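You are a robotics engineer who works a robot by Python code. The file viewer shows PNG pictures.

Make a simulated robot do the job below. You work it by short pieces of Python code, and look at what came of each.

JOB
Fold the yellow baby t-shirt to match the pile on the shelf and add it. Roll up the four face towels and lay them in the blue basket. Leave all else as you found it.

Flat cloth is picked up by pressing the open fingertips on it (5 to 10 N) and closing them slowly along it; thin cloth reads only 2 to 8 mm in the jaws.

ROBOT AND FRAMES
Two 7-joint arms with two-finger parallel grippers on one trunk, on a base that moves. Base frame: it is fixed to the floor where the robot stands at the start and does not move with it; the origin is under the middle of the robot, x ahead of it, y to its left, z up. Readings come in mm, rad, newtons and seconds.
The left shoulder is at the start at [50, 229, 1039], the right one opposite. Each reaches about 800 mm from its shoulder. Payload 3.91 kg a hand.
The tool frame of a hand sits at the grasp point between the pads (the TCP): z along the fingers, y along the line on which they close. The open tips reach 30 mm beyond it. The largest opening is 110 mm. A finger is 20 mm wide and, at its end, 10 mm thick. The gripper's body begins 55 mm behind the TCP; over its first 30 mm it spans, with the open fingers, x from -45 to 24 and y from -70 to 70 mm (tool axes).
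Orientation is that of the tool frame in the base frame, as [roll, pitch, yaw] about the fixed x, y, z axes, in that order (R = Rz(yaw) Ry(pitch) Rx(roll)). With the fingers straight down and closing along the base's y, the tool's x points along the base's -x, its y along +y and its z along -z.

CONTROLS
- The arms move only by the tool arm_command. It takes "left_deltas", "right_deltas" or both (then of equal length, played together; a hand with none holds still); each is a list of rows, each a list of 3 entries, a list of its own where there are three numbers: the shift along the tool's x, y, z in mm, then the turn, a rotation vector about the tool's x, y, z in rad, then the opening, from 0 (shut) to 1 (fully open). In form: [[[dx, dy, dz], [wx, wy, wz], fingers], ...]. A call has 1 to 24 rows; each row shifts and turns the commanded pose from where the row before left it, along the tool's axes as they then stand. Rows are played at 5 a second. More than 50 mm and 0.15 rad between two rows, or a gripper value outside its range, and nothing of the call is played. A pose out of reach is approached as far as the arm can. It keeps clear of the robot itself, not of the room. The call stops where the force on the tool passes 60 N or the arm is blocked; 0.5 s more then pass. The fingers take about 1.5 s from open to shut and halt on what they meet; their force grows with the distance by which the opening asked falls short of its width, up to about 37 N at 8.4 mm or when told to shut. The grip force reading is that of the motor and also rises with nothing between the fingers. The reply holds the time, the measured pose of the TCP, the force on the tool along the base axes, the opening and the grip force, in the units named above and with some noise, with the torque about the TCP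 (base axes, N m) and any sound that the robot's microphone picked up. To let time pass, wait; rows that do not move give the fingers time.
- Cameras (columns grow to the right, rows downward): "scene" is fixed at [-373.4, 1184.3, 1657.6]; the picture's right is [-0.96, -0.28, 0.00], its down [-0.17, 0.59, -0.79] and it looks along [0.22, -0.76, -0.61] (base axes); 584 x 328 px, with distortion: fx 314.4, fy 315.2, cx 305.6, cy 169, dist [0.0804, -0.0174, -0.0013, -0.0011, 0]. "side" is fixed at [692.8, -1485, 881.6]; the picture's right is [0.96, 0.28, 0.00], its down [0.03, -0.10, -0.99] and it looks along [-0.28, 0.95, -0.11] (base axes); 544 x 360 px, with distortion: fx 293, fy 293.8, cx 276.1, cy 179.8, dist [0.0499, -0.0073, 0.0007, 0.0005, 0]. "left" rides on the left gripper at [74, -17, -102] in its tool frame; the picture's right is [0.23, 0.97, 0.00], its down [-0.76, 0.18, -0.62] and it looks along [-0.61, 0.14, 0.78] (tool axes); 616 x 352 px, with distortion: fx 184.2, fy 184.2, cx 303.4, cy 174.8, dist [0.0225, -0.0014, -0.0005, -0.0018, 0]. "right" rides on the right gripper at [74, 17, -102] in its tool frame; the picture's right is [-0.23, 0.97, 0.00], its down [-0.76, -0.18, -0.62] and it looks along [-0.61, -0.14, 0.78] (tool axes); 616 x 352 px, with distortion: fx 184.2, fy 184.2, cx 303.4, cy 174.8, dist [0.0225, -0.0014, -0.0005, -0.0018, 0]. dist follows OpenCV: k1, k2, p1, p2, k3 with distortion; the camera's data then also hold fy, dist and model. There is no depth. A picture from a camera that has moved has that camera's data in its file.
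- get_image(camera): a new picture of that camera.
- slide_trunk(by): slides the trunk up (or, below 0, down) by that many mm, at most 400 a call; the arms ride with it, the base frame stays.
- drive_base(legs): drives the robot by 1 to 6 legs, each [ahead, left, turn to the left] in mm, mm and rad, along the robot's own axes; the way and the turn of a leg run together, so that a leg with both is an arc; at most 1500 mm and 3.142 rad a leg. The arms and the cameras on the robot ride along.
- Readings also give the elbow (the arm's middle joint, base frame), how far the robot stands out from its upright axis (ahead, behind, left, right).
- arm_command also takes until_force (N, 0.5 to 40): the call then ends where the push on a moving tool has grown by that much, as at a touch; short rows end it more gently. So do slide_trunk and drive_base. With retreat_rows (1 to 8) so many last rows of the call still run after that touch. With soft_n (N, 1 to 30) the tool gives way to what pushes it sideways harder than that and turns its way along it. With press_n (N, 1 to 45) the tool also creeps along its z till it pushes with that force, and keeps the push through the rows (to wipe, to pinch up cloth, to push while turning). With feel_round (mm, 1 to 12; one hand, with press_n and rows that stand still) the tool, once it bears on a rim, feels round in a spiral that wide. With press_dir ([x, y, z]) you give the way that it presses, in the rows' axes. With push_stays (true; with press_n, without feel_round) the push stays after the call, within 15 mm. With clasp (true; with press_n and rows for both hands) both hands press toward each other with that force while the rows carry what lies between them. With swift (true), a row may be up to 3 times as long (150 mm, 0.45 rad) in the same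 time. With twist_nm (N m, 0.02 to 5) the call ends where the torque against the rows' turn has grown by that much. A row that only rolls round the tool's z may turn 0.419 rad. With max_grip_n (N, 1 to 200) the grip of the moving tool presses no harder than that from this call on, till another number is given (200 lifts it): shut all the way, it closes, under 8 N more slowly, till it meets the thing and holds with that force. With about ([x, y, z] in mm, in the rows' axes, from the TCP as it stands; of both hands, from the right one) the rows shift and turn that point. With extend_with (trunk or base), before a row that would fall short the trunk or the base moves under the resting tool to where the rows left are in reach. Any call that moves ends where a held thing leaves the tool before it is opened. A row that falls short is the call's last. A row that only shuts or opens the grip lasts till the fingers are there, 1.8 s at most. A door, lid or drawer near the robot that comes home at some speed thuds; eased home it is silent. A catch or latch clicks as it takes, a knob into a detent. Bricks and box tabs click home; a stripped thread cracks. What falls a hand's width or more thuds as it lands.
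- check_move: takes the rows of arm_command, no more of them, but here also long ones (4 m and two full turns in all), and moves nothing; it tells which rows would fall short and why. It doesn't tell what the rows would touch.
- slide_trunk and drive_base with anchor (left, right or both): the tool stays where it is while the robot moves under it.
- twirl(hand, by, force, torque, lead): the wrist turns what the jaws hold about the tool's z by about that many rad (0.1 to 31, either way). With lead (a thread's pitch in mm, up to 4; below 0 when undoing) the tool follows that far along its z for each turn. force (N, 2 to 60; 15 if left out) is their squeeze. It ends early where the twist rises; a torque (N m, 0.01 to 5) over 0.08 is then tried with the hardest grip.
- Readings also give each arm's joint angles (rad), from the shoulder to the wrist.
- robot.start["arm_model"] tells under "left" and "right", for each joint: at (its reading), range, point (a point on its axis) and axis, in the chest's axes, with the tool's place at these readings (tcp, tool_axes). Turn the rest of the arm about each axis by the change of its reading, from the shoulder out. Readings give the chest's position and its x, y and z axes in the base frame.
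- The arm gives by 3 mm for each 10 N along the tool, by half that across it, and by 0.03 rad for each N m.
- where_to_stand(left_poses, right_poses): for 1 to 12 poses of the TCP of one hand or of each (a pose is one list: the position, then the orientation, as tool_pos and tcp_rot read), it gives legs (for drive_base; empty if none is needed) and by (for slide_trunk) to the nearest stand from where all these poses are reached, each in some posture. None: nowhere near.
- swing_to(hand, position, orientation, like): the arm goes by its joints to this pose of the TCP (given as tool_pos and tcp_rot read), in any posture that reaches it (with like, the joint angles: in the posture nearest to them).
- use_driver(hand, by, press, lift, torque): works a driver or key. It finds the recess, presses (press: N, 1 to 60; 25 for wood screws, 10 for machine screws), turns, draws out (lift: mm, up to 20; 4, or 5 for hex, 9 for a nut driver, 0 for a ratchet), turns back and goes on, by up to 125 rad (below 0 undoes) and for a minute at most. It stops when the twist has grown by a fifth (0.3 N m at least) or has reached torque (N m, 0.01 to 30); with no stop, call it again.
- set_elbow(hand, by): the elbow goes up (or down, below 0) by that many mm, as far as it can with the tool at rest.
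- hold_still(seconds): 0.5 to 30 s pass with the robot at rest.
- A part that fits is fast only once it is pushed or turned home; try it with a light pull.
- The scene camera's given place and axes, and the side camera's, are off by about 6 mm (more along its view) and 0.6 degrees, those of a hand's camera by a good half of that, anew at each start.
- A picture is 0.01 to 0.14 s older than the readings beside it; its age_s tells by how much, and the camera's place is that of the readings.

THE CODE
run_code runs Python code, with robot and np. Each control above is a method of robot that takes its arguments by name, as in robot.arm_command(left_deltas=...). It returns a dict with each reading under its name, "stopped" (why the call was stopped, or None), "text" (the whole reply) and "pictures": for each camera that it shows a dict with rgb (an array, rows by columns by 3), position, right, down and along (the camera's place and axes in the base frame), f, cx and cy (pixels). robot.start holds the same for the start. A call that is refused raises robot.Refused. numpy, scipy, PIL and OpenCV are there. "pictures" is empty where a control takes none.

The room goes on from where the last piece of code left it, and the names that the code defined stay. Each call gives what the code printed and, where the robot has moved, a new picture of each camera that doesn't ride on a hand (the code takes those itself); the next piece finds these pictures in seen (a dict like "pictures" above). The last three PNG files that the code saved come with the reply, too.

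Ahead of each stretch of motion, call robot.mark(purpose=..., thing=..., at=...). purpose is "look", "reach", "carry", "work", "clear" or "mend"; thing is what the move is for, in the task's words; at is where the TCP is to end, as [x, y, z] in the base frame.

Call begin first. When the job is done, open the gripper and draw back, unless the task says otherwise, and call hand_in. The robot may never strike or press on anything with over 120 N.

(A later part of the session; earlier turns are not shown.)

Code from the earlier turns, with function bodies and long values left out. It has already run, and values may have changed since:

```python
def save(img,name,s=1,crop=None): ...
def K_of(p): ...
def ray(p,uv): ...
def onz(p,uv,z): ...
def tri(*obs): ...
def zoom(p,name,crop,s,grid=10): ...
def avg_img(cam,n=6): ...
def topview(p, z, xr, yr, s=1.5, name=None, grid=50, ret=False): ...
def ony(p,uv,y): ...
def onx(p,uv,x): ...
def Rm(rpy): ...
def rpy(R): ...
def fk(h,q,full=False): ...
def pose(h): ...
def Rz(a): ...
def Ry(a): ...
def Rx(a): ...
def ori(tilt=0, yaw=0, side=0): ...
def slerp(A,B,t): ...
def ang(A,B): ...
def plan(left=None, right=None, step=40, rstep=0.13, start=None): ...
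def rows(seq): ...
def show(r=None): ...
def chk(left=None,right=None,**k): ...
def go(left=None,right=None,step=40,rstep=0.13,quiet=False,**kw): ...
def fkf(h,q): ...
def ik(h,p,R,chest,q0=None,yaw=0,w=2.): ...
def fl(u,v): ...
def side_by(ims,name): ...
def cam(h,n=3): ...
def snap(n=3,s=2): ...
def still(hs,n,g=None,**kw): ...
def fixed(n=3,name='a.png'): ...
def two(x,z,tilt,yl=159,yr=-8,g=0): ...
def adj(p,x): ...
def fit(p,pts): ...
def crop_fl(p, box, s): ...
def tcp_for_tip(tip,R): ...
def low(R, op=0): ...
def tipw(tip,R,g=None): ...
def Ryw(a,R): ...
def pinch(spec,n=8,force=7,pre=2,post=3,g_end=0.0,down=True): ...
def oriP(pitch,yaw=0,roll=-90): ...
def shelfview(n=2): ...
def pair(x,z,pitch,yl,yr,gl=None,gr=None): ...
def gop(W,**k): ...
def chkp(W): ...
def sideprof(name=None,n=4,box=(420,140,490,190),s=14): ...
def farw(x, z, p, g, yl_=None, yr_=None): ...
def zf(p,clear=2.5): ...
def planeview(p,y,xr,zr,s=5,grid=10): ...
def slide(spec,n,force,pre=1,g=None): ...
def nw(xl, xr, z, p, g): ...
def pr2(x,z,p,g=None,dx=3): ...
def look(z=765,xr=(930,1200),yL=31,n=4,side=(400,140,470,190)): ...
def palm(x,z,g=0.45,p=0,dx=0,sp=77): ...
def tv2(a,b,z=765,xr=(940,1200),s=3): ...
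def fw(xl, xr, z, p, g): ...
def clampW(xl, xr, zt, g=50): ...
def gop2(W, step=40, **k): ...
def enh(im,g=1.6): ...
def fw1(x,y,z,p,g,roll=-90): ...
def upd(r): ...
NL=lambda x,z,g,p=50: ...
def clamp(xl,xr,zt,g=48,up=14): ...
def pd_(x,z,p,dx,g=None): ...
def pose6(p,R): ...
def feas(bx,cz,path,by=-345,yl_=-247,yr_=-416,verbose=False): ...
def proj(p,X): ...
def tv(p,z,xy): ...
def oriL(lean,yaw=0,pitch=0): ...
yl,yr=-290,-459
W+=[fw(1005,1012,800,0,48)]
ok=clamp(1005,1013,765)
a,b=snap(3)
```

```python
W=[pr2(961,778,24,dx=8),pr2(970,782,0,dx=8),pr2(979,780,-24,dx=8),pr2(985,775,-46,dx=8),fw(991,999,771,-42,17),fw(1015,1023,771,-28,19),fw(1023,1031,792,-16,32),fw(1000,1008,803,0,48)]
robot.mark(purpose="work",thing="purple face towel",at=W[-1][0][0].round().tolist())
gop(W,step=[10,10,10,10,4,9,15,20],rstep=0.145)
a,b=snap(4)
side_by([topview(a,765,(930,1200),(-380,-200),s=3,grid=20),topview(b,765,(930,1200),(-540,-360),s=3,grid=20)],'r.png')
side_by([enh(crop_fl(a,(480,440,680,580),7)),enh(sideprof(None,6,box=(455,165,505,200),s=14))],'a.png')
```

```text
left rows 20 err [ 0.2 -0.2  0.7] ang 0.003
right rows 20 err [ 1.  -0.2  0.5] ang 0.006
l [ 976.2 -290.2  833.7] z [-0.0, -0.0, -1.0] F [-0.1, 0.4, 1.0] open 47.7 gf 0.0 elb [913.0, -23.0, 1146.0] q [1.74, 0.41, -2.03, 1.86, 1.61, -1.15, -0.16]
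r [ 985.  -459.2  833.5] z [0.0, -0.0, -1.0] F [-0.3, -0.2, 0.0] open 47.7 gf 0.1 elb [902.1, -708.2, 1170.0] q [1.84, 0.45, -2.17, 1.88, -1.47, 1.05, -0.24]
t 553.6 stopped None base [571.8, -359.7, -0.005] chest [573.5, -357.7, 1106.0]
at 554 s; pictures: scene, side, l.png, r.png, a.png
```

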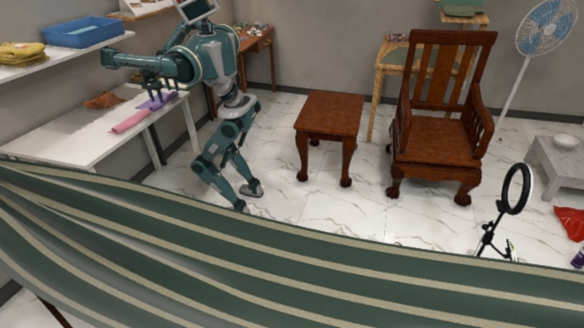

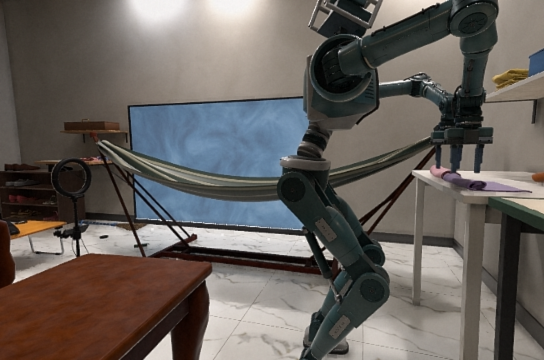

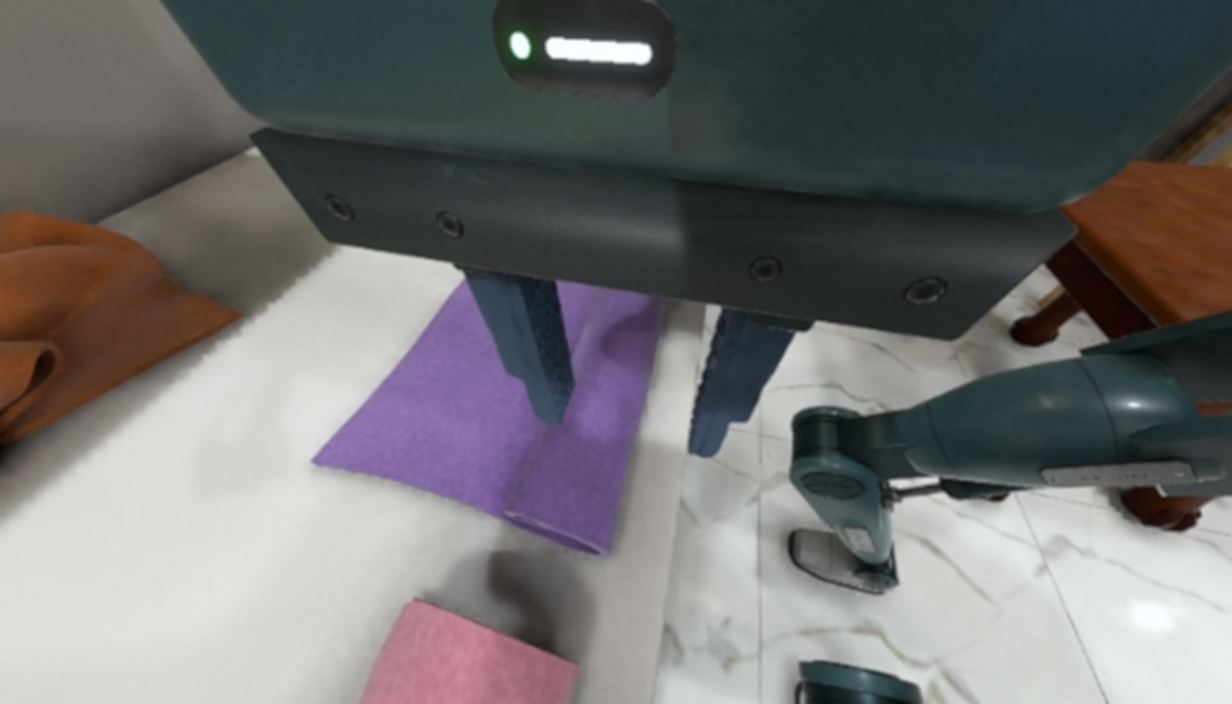

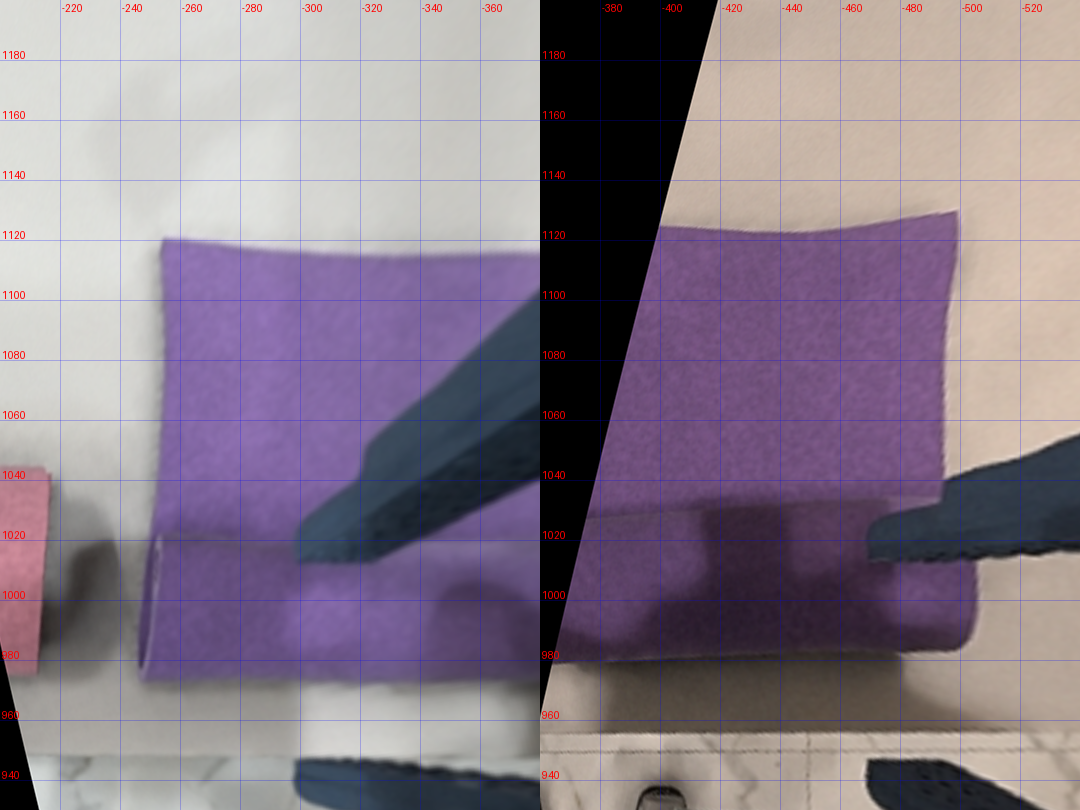

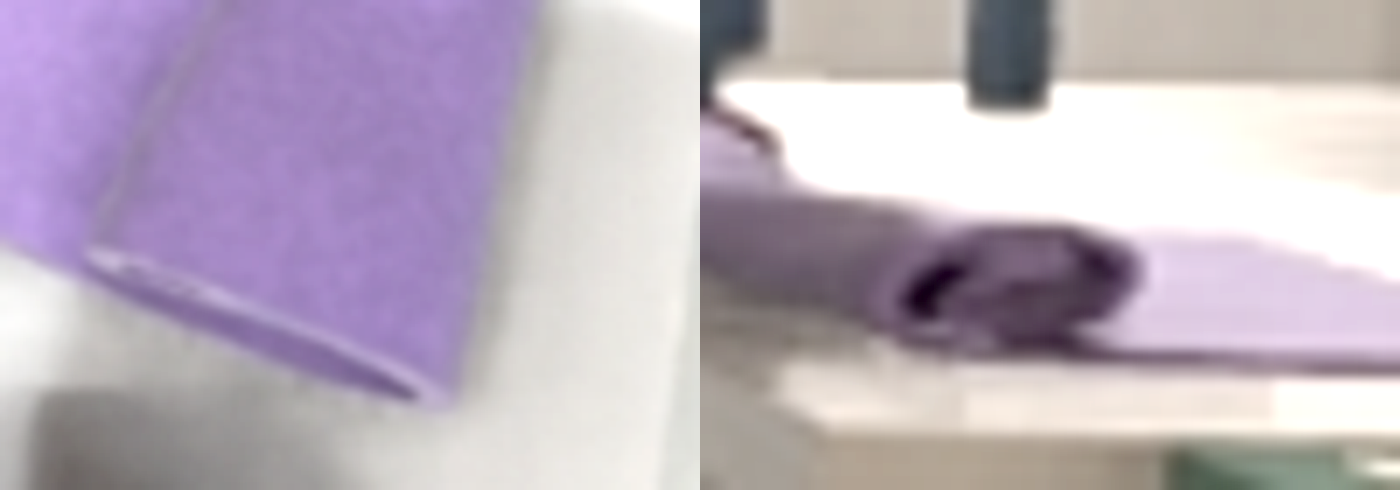

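```python
robot.mark(purpose="reach",thing="purple face towel",at=[932,yl,792])
ok=clamp(1004,1013,767.5,up=18)
print(ok)
a,b=snap(3)
side_by([topview(a,767,(920,1040),(-340,-220),s=5,grid=10),topview(b,767,(920,1040),(-500,-380),s=5,grid=10)],'r.png')
enh(sideprof(None,6,box=(435,160,505,200),s=16)).save('a.png')
```

```text
clamp err [0.8 1. ]
l [ 929.8 -289.7  791.6] z [0.74, -0.0, -0.67] F [-0.1, -0.7, 0.7] open 8.4 gf 34.8 elb [928.9, -76.1, 1079.1] q [1.52, 0.22, -2.32, 2.26, 0.36, -1.62, 0.8]
r [ 936.8 -458.4  792. ] z [0.74, 0.0, -0.67] F [0.1, 1.9, -0.1] open 11.2 gf 35.6 elb [927.0, -650.8, 1111.1] q [1.64, 0.25, -2.45, 2.3, -2.8, 1.52, 0.9]
t 558.2 stopped None base [571.8, -359.7, -0.005] chest [573.5, -357.8, 1106.4]
True
at 558 s; pictures: scene, side, l.png, r.png, a.png
```

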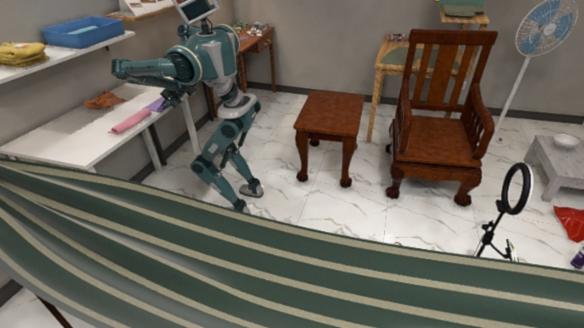

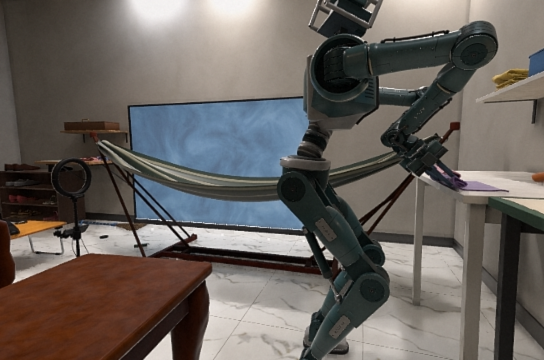

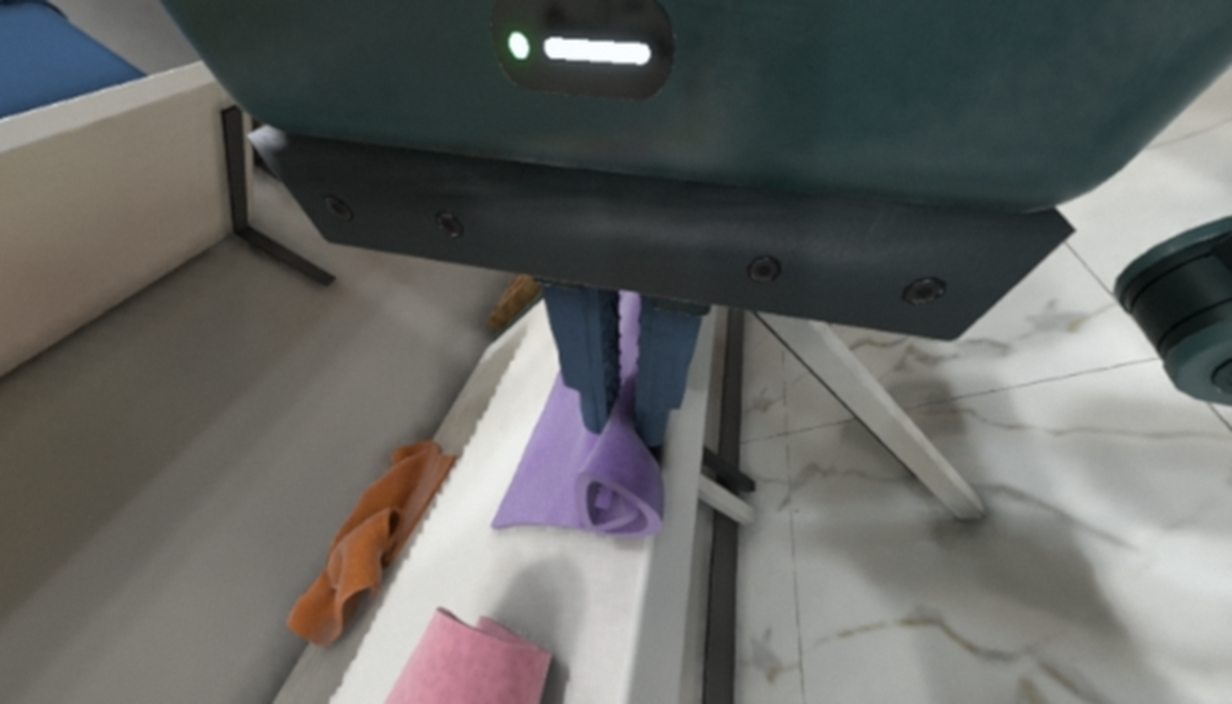

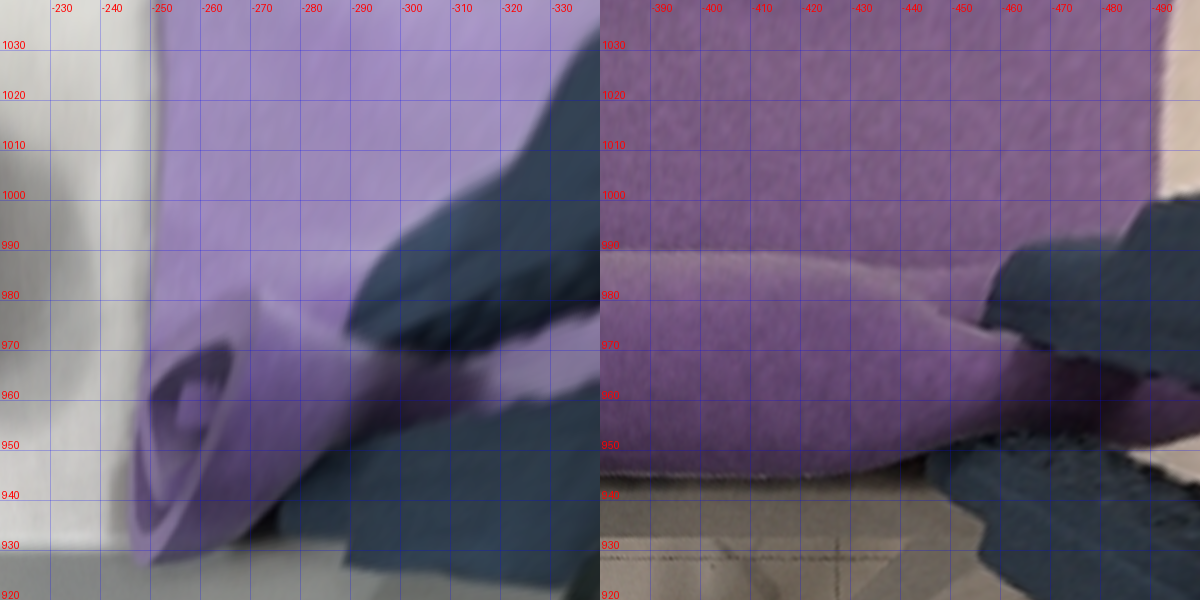

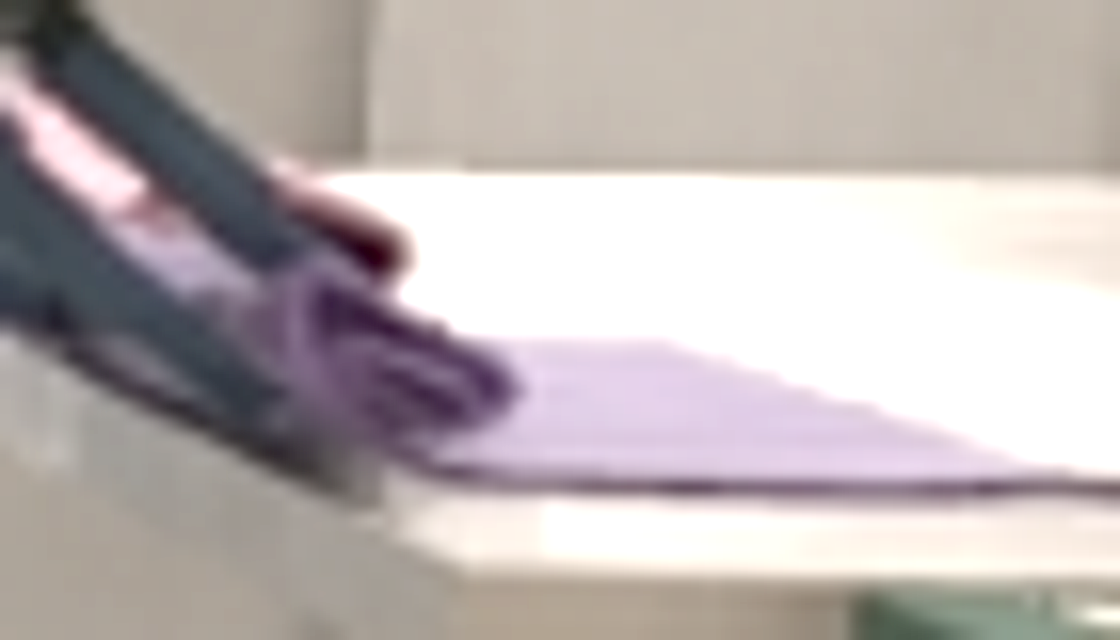

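```python
W=[pr2(961,780,24,dx=8),pr2(970,784,0,dx=8),pr2(979,782,-24,dx=8),pr2(986,776,-46,dx=9),fw(992,1001,772,-42,19),fw(1019,1028,771,-28,21),fw(1028,1036,794,-16,34),fw(1002,1010,808,0,52)]
robot.mark(purpose="work",thing="purple face towel",at=W[-1][0][0].round().tolist())
gop(W,step=[10,10,10,10,4,9,15,20],rstep=0.145)
a,b=snap(4)
side_by([topview(a,765,(930,1120),(-380,-200),s=3.5,grid=20),topview(b,765,(930,1120),(-540,-360),s=3.5,grid=20)],'r.png')
side_by([enh(crop_fl(a,(460,430,660,570),7)),enh(sideprof(None,6,box=(455,165,505,200),s=14))],'a.png')
```

```text
left rows 22 err [-0.4 -0.3  0.6] ang 0.008
right rows 22 err [ 0.4 -0.4  0. ] ang 0.008
l [ 975.6 -290.3  838.6] z [0.0, -0.0, -1.0] F [-0.1, 0.5, 0.8] open 52.4 gf 0.1 elb [912.0, -23.1, 1151.8] q [1.76, 0.41, -2.04, 1.87, 1.62, -1.14, -0.15]
r [ 984.4 -459.4  838. ] z [0.01, -0.0, -1.0] F [-0.3, 0.3, 0.0] open 52.1 gf 0.2 elb [901.1, -708.9, 1171.0] q [1.84, 0.46, -2.15, 1.89, -1.47, 1.07, -0.24]
t 563.1 stopped None base [571.8, -359.7, -0.005] chest [573.7, -357.9, 1105.5]
at 563 s; pictures: scene, side, l.png, r.png, a.png
```

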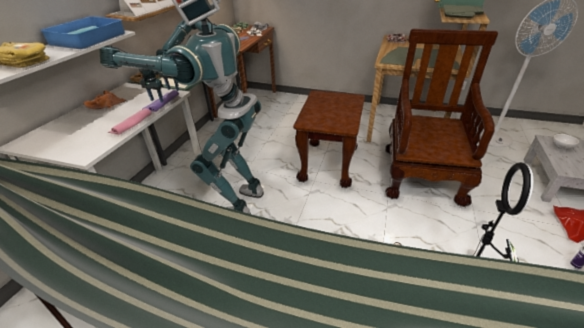

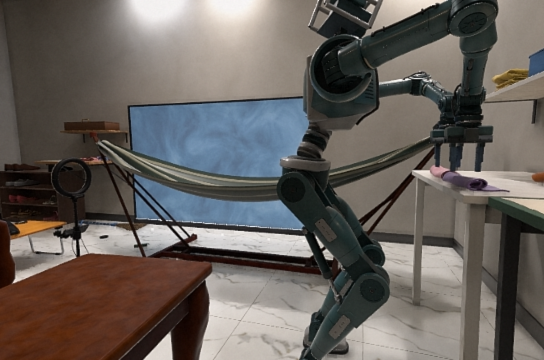

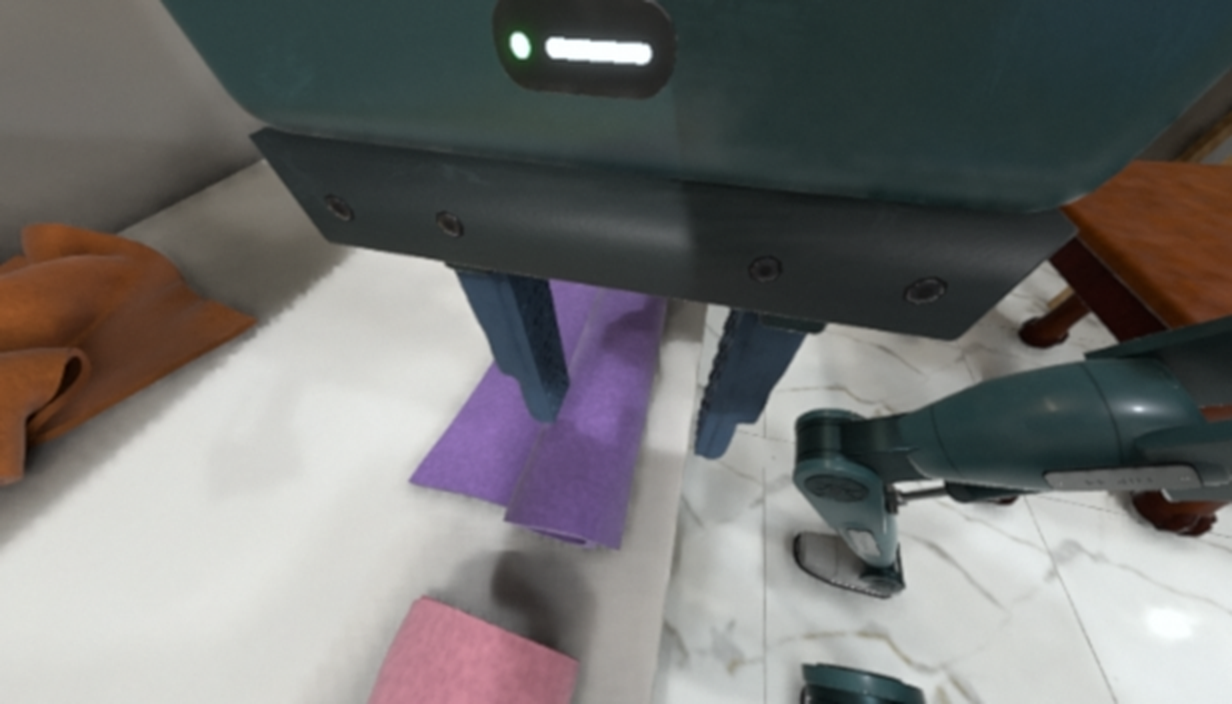

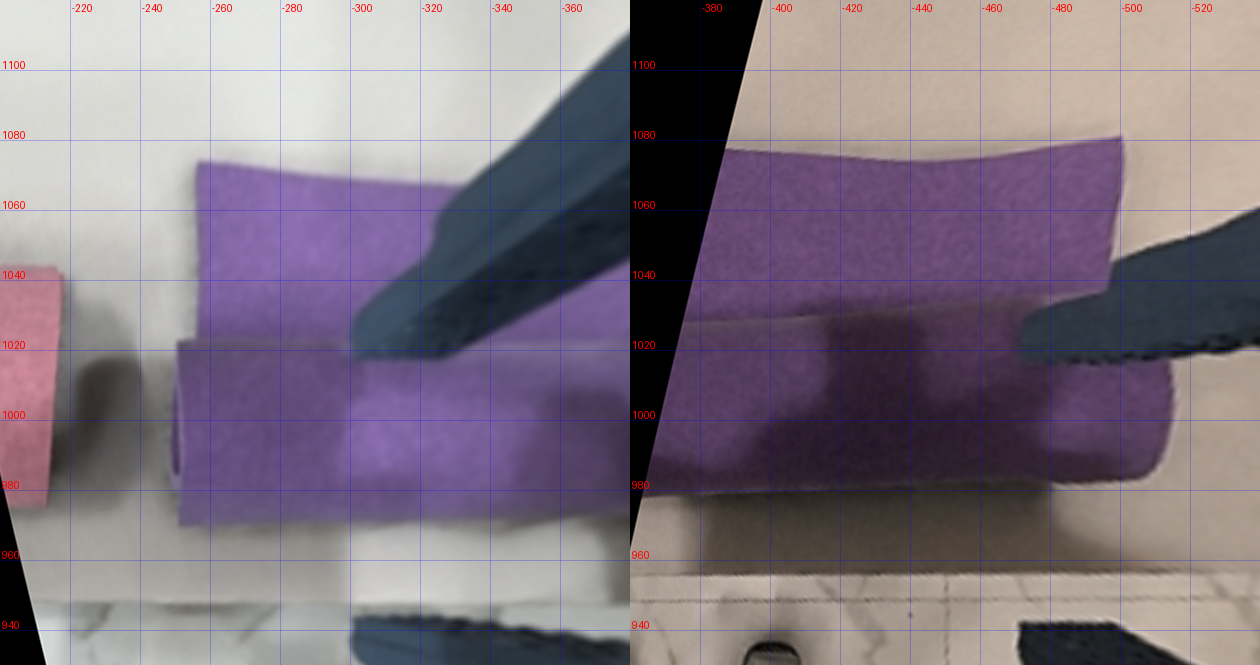

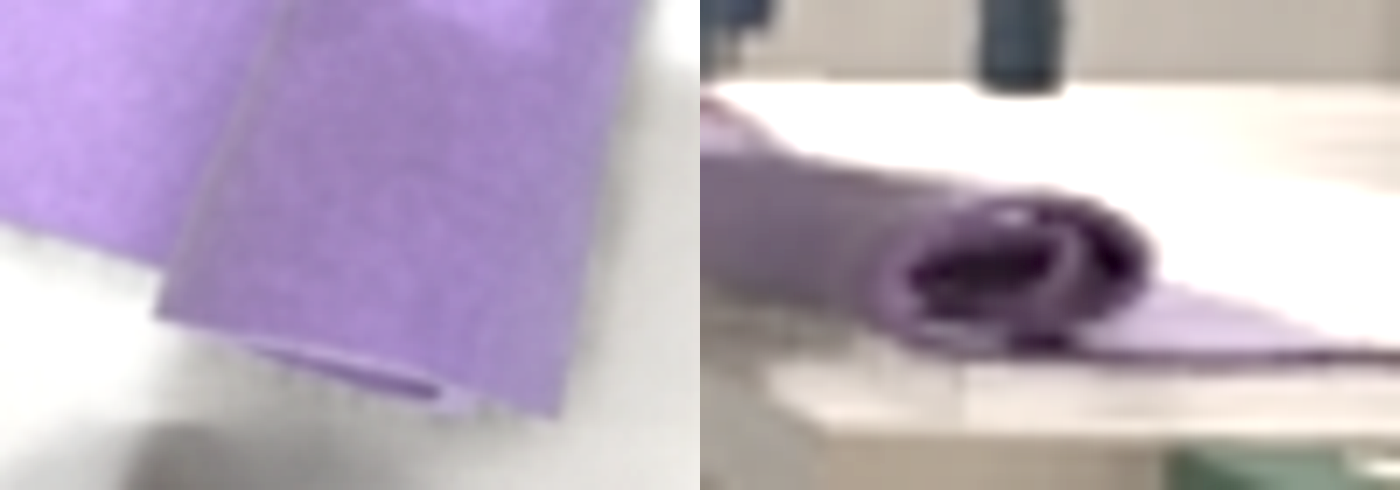

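```python
robot.mark(purpose="reach",thing="purple face towel",at=[932,yl,794])
ok=clamp(1005,1015,769.5,g=52,up=24)
print(ok)
a,b=snap(3)
side_by([topview(a,768,(920,1040),(-340,-220),s=5,grid=10),topview(b,768,(920,1040),(-500,-380),s=5,grid=10)],'r.png')
enh(sideprof(None,6,box=(435,160,505,200),s=16)).save('a.png')
```

```text
clamp err [1.2 0.5]
l [ 930.9 -289.7  794.1] z [0.74, -0.0, -0.67] F [0.2, -0.8, 1.0] open 10.1 gf 35.7 elb [929.2, -76.0, 1082.8] q [1.54, 0.22, -2.32, 2.26, 0.37, -1.61, 0.81]
r [ 937.6 -458.9  793.8] z [0.74, 0.01, -0.67] F [0.1, 1.1, 0.0] open 11.4 gf 37.1 elb [927.2, -650.1, 1116.0] q [1.65, 0.24, -2.46, 2.31, -2.81, 1.51, 0.91]
t 567.8 stopped None base [571.8, -359.7, -0.005] chest [573.4, -358.2, 1107.0]
True
at 568 s; pictures: scene, side, l.png, r.png, a.png
```

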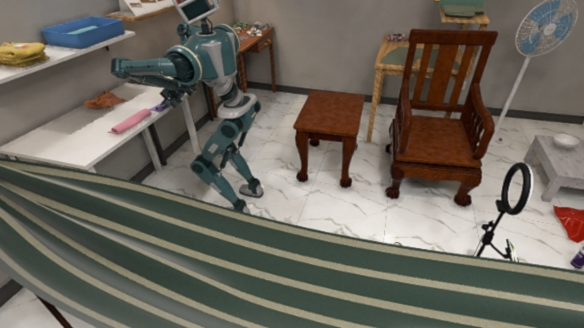

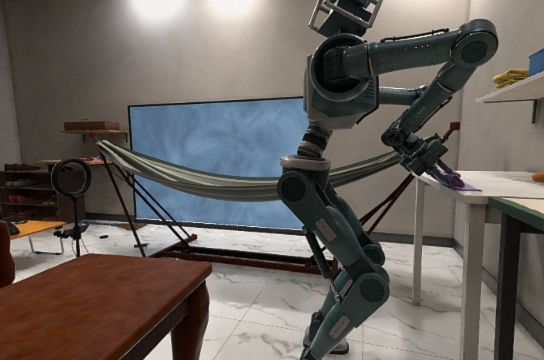

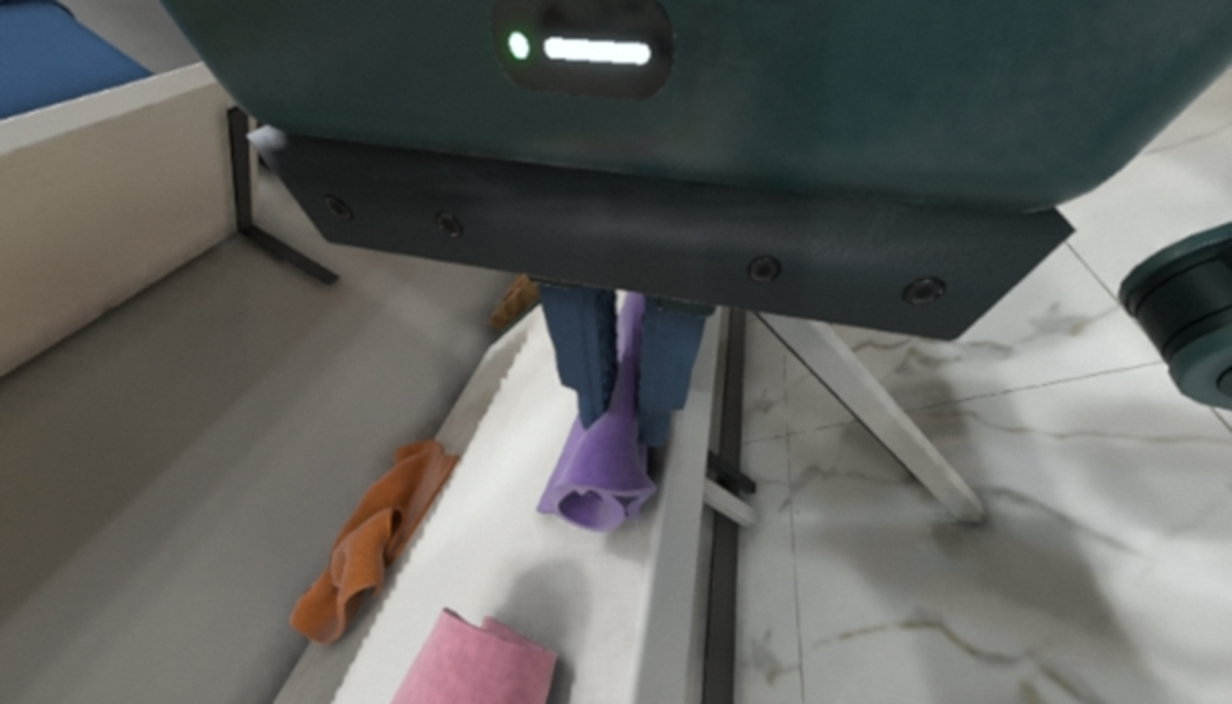

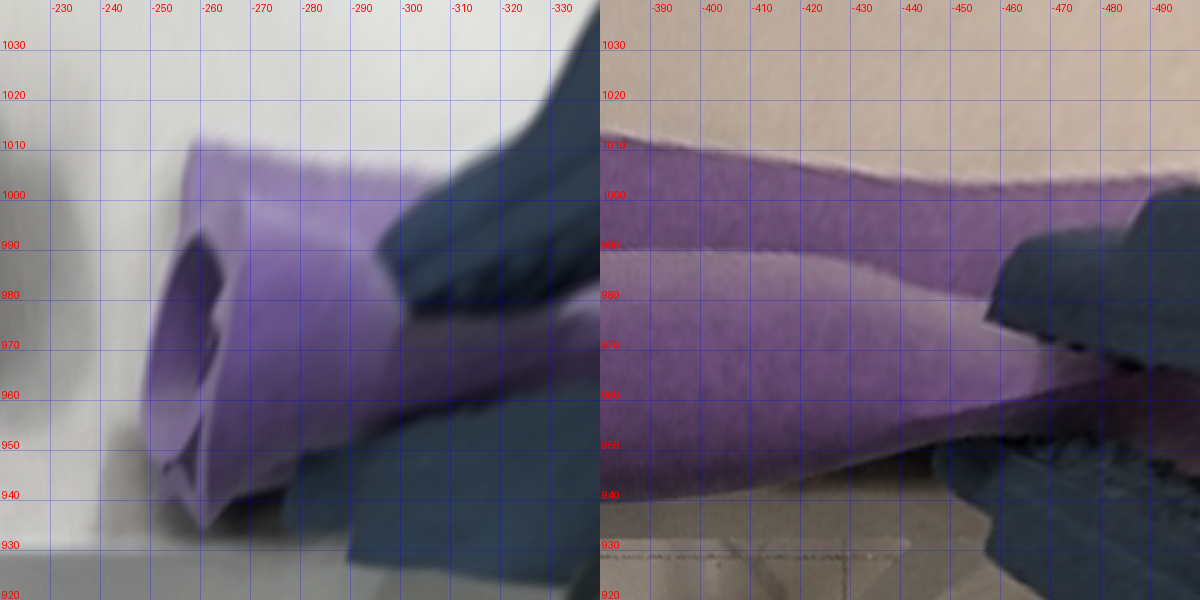

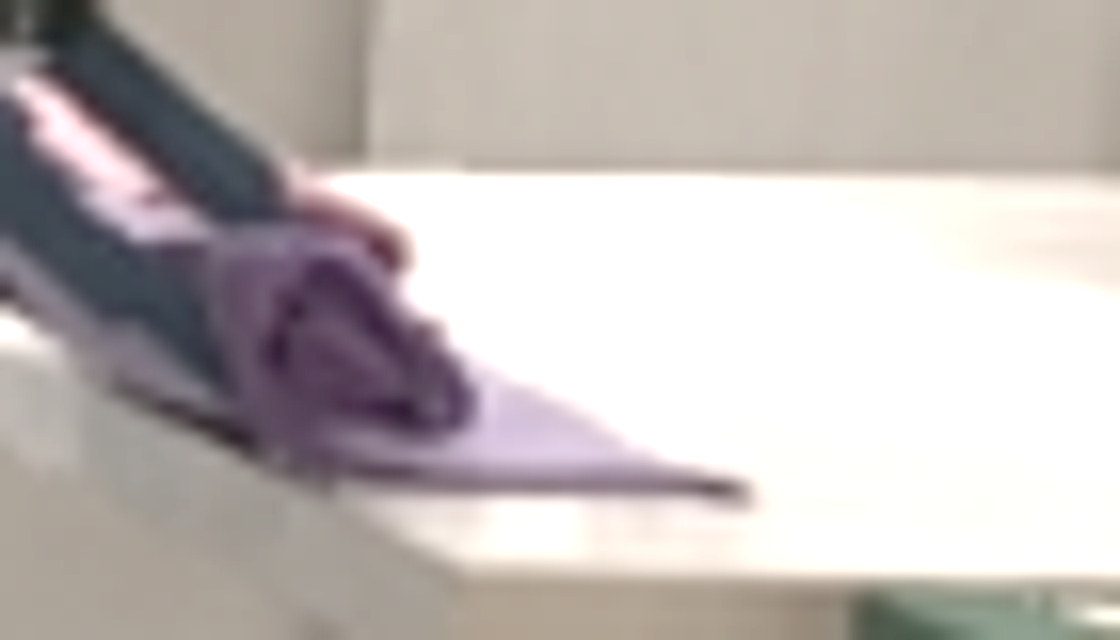

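```python
W=[pr2(962,782,24,dx=7),pr2(974,787,0,dx=6),pr2(987,785,-24,dx=5),pr2(999,777,-47,dx=5)]
chkp(W)
robot.mark(purpose="work",thing="purple face towel",at=W[-1][0][0].round().tolist())
gop(W,step=10,rstep=0.145)
a,b=snap(4)
side_by([enh(crop_fl(a,(520,380,720,560),7)),enh(sideprof(None,6,box=(452,165,500,198),s=18))],'a.png')
```

```text
every row is in reach
left rows 12 err [-0.3 -0.2  0.4] ang 0.01
right rows 12 err [-0.3  0.5  0.8] ang 0.006
l [1020.6 -290.2  797.9] z [-0.73, -0.0, -0.69] F [-0.1, -2.3, 1.1] open 9.9 gf 34.6 elb [926.0, -134.0, 1038.1] q [1.36, 0.05, -1.91, 0.7, 2.19, -1.85, -0.93]
r [1025.6 -458.5  798.3] z [-0.73, 0.0, -0.69] F [-0.8, 2.3, -0.1] open 11.7 gf 36.9 elb [927.0, -601.0, 1048.1] q [1.4, 0.1, -2.01, 0.72, -0.88, 1.83, -1.0]
t 570.7 stopped None base [571.8, -359.7, -0.005] chest [573.2, -358.0, 1107.7]
at 571 s; pictures: scene, side, l.png, r.png, a.png
```

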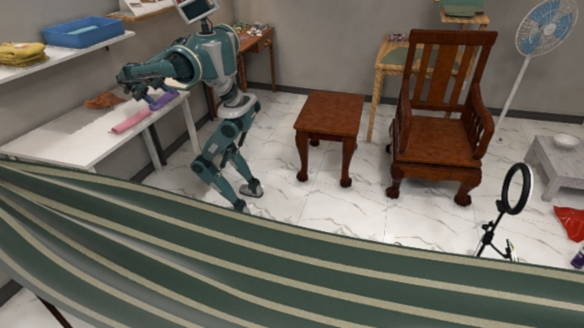

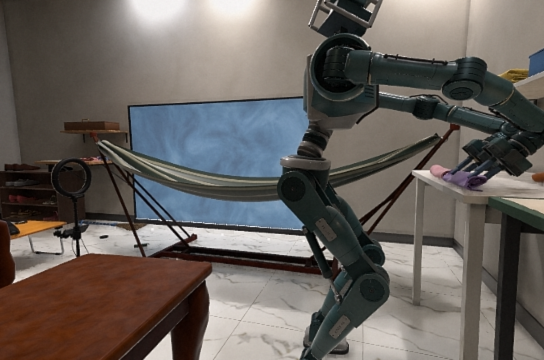

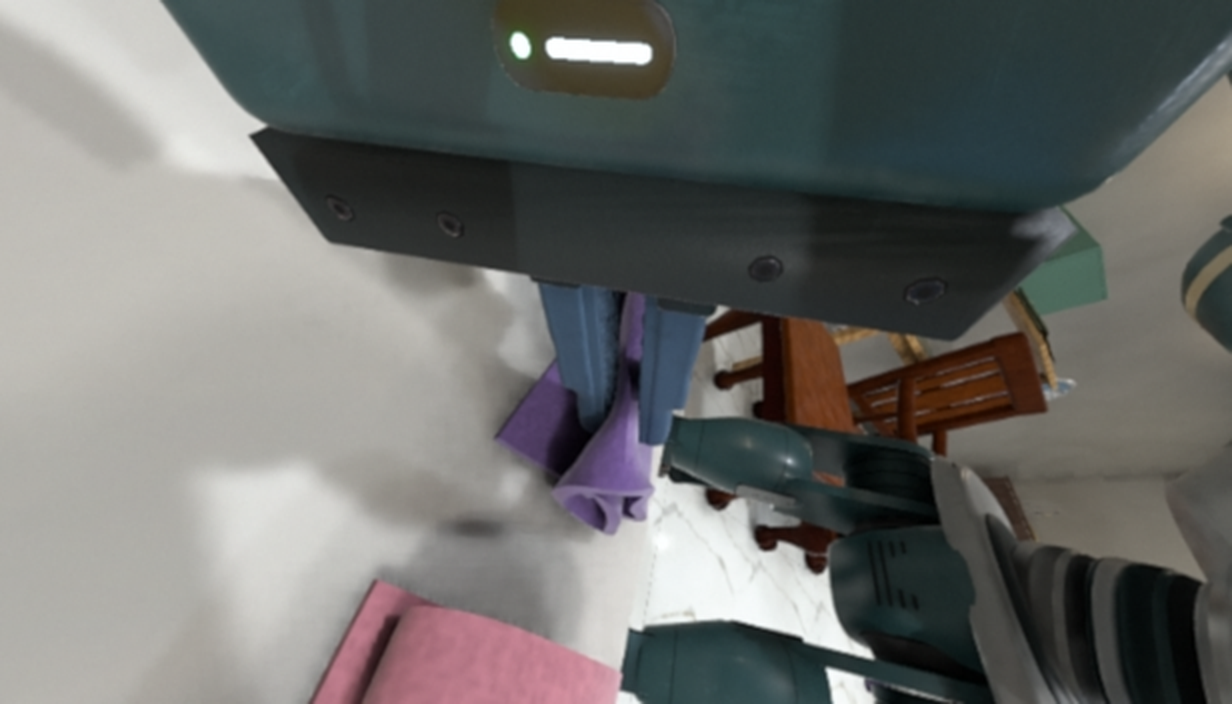

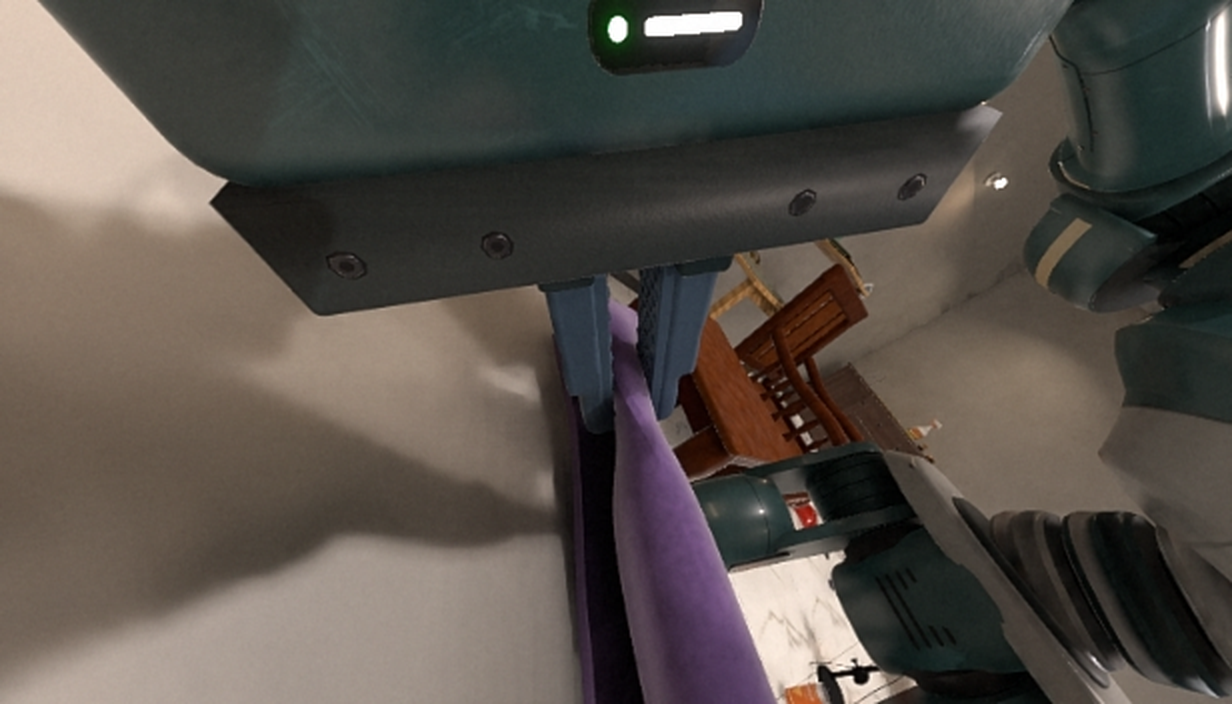

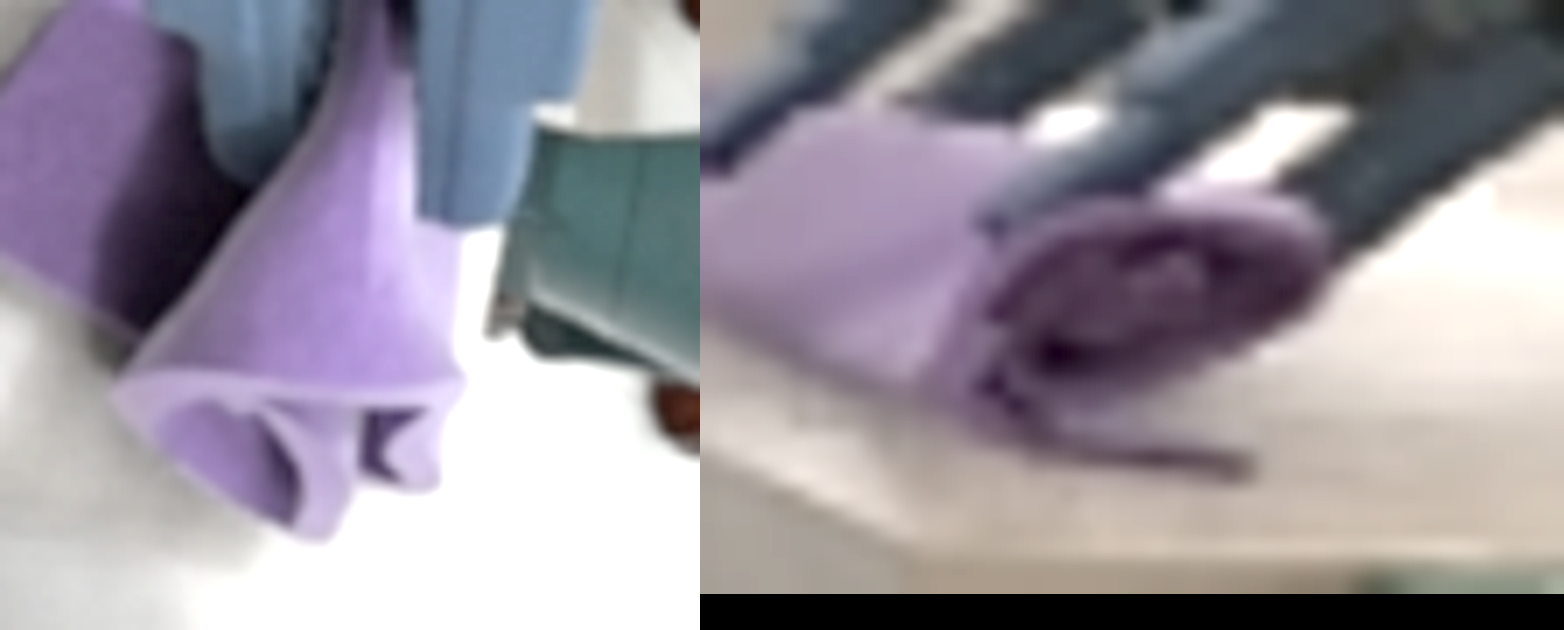

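```python
W=[fw(1005,1010,772,-43,21),fw(1034,1039,769,-30,23),fw(1046,1051,794,-15,38),fw(1020,1027,811,0,52)]
chkp(W)
robot.mark(purpose="work",thing="purple face towel",at=W[-1][0][0].round().tolist())
gop(W,step=[4,9,15,20],rstep=0.145)
a,b=snap(4)
side_by([topview(a,768,(930,1120),(-380,-200),s=3.5,grid=20),topview(b,768,(930,1120),(-540,-360),s=3.5,grid=20)],'r.png')
side_by([enh(crop_fl(a,(480,430,680,570),7)),enh(sideprof(None,6,box=(455,165,505,200),s=14))],'a.png')
```

```text
every row is in reach
left rows 10 err [ 0.7  0.8 -0.3] ang 0.006
right rows 10 err [-0.3  0.  -0.2] ang 0.01
l [ 994.7 -289.2  840.7] z [-0.0, -0.0, -1.0] F [0.0, 0.5, 1.0] open 51.7 gf 0.2 elb [912.9, -26.9, 1153.0] q [1.76, 0.4, -2.05, 1.8, 1.67, -1.14, -0.24]
r [1000.7 -459.   840.8] z [-0.01, -0.01, -1.0] F [-0.6, -0.1, 0.1] open 51.9 gf 0.1 elb [903.2, -703.9, 1170.9] q [1.84, 0.44, -2.15, 1.81, -1.42, 1.08, -0.3]
t 574.0 stopped None base [571.8, -359.7, -0.005] chest [573.4, -358.0, 1105.9]
at 574 s; pictures: scene, side, l.png, r.png, a.png
```

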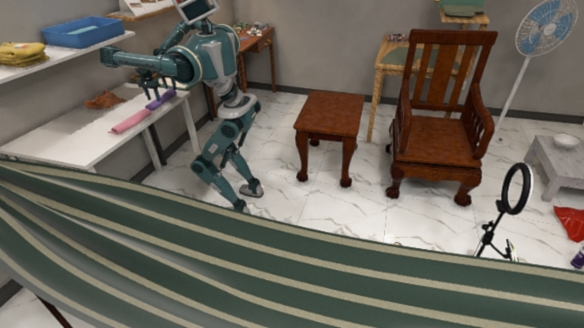

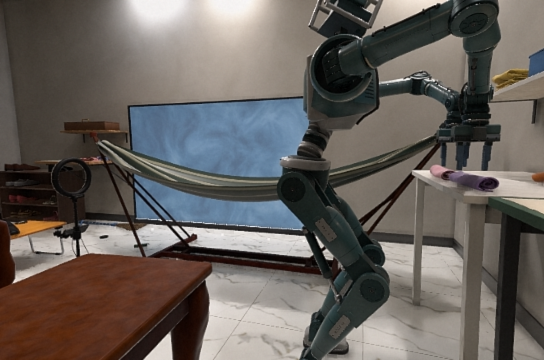

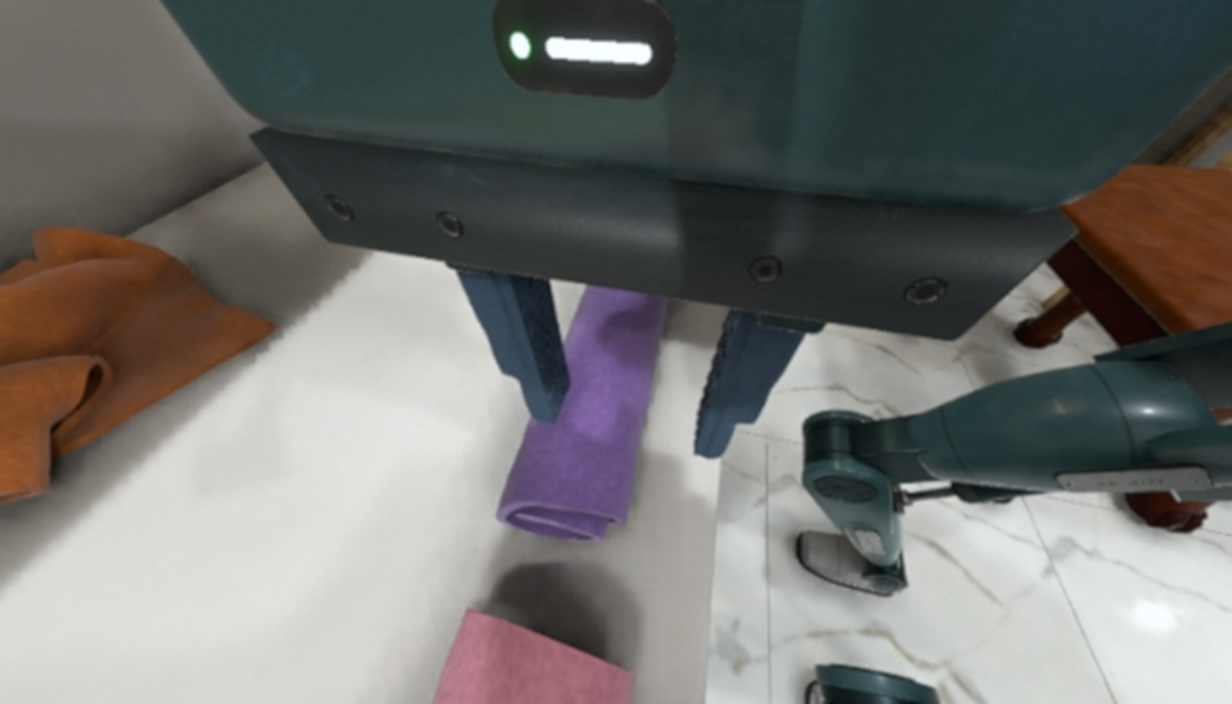

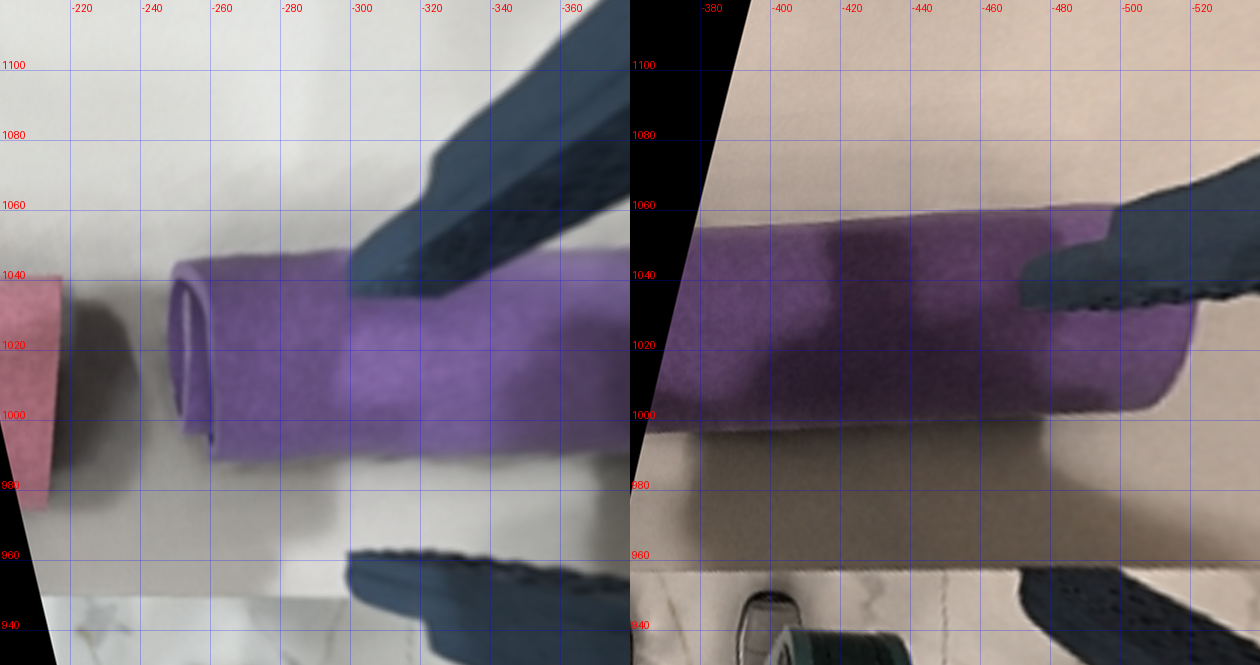

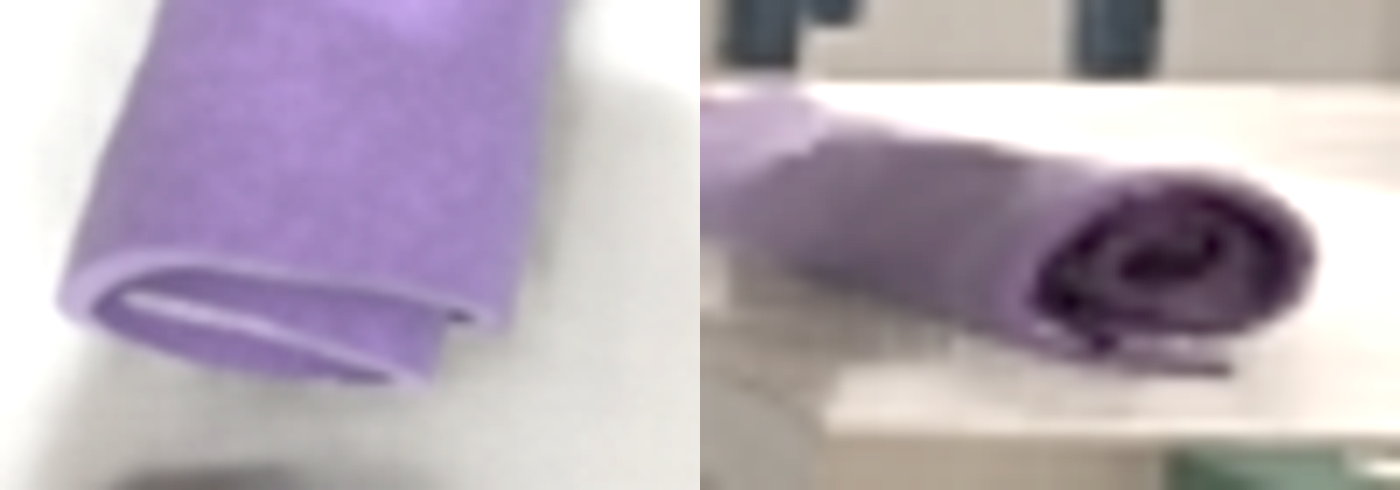

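```python
yl,yr=-292,-461
W=[pr2(1019,803,0,g=78/110,dx=10),pr2(1019,762,0,g=76/110,dx=10)]
robot.mark(purpose="reach",thing="purple face towel",at=W[-1][0][0].round().tolist())
gop(W,step=[14,14],quiet=True)
e=[np.linalg.norm(pose(h)[0]-W[-1][i][0]) for i,h in enumerate(('left','right'))];print(e)
if max(e)<5: still(['left','right'],1,0.0)
show()
a,b=snap(4)
side_by([enh(crop_fl(a,(520,380,720,560),7)),enh(sideprof(None,6,box=(455,160,505,200),s=15))],'a.png')
```

```text
[np.float64(0.7348469228349968), np.float64(1.2124355652981333)]
l [1018.  -292.5  792.8] z [-0.0, -0.0, -1.0] F [0.2, -1.9, 2.4] open 12.3 gf 35.2 elb [922.2, -42.9, 1121.2] q [1.65, 0.34, -2.08, 1.64, 1.62, -1.09, -0.3]
r [1029.  -460.8  792.6] z [0.01, 0.0, -1.0] F [0.1, 2.8, 1.5] open 18.5 gf 34.8 elb [914.1, -692.8, 1137.0] q [1.71, 0.4, -2.17, 1.66, -1.48, 1.02, -0.38]
t 578.5 stopped None base [571.8, -359.7, -0.005] chest [573.0, -357.7, 1107.2]
at 582 s; pictures: scene, side, l.png, r.png, a.png
```

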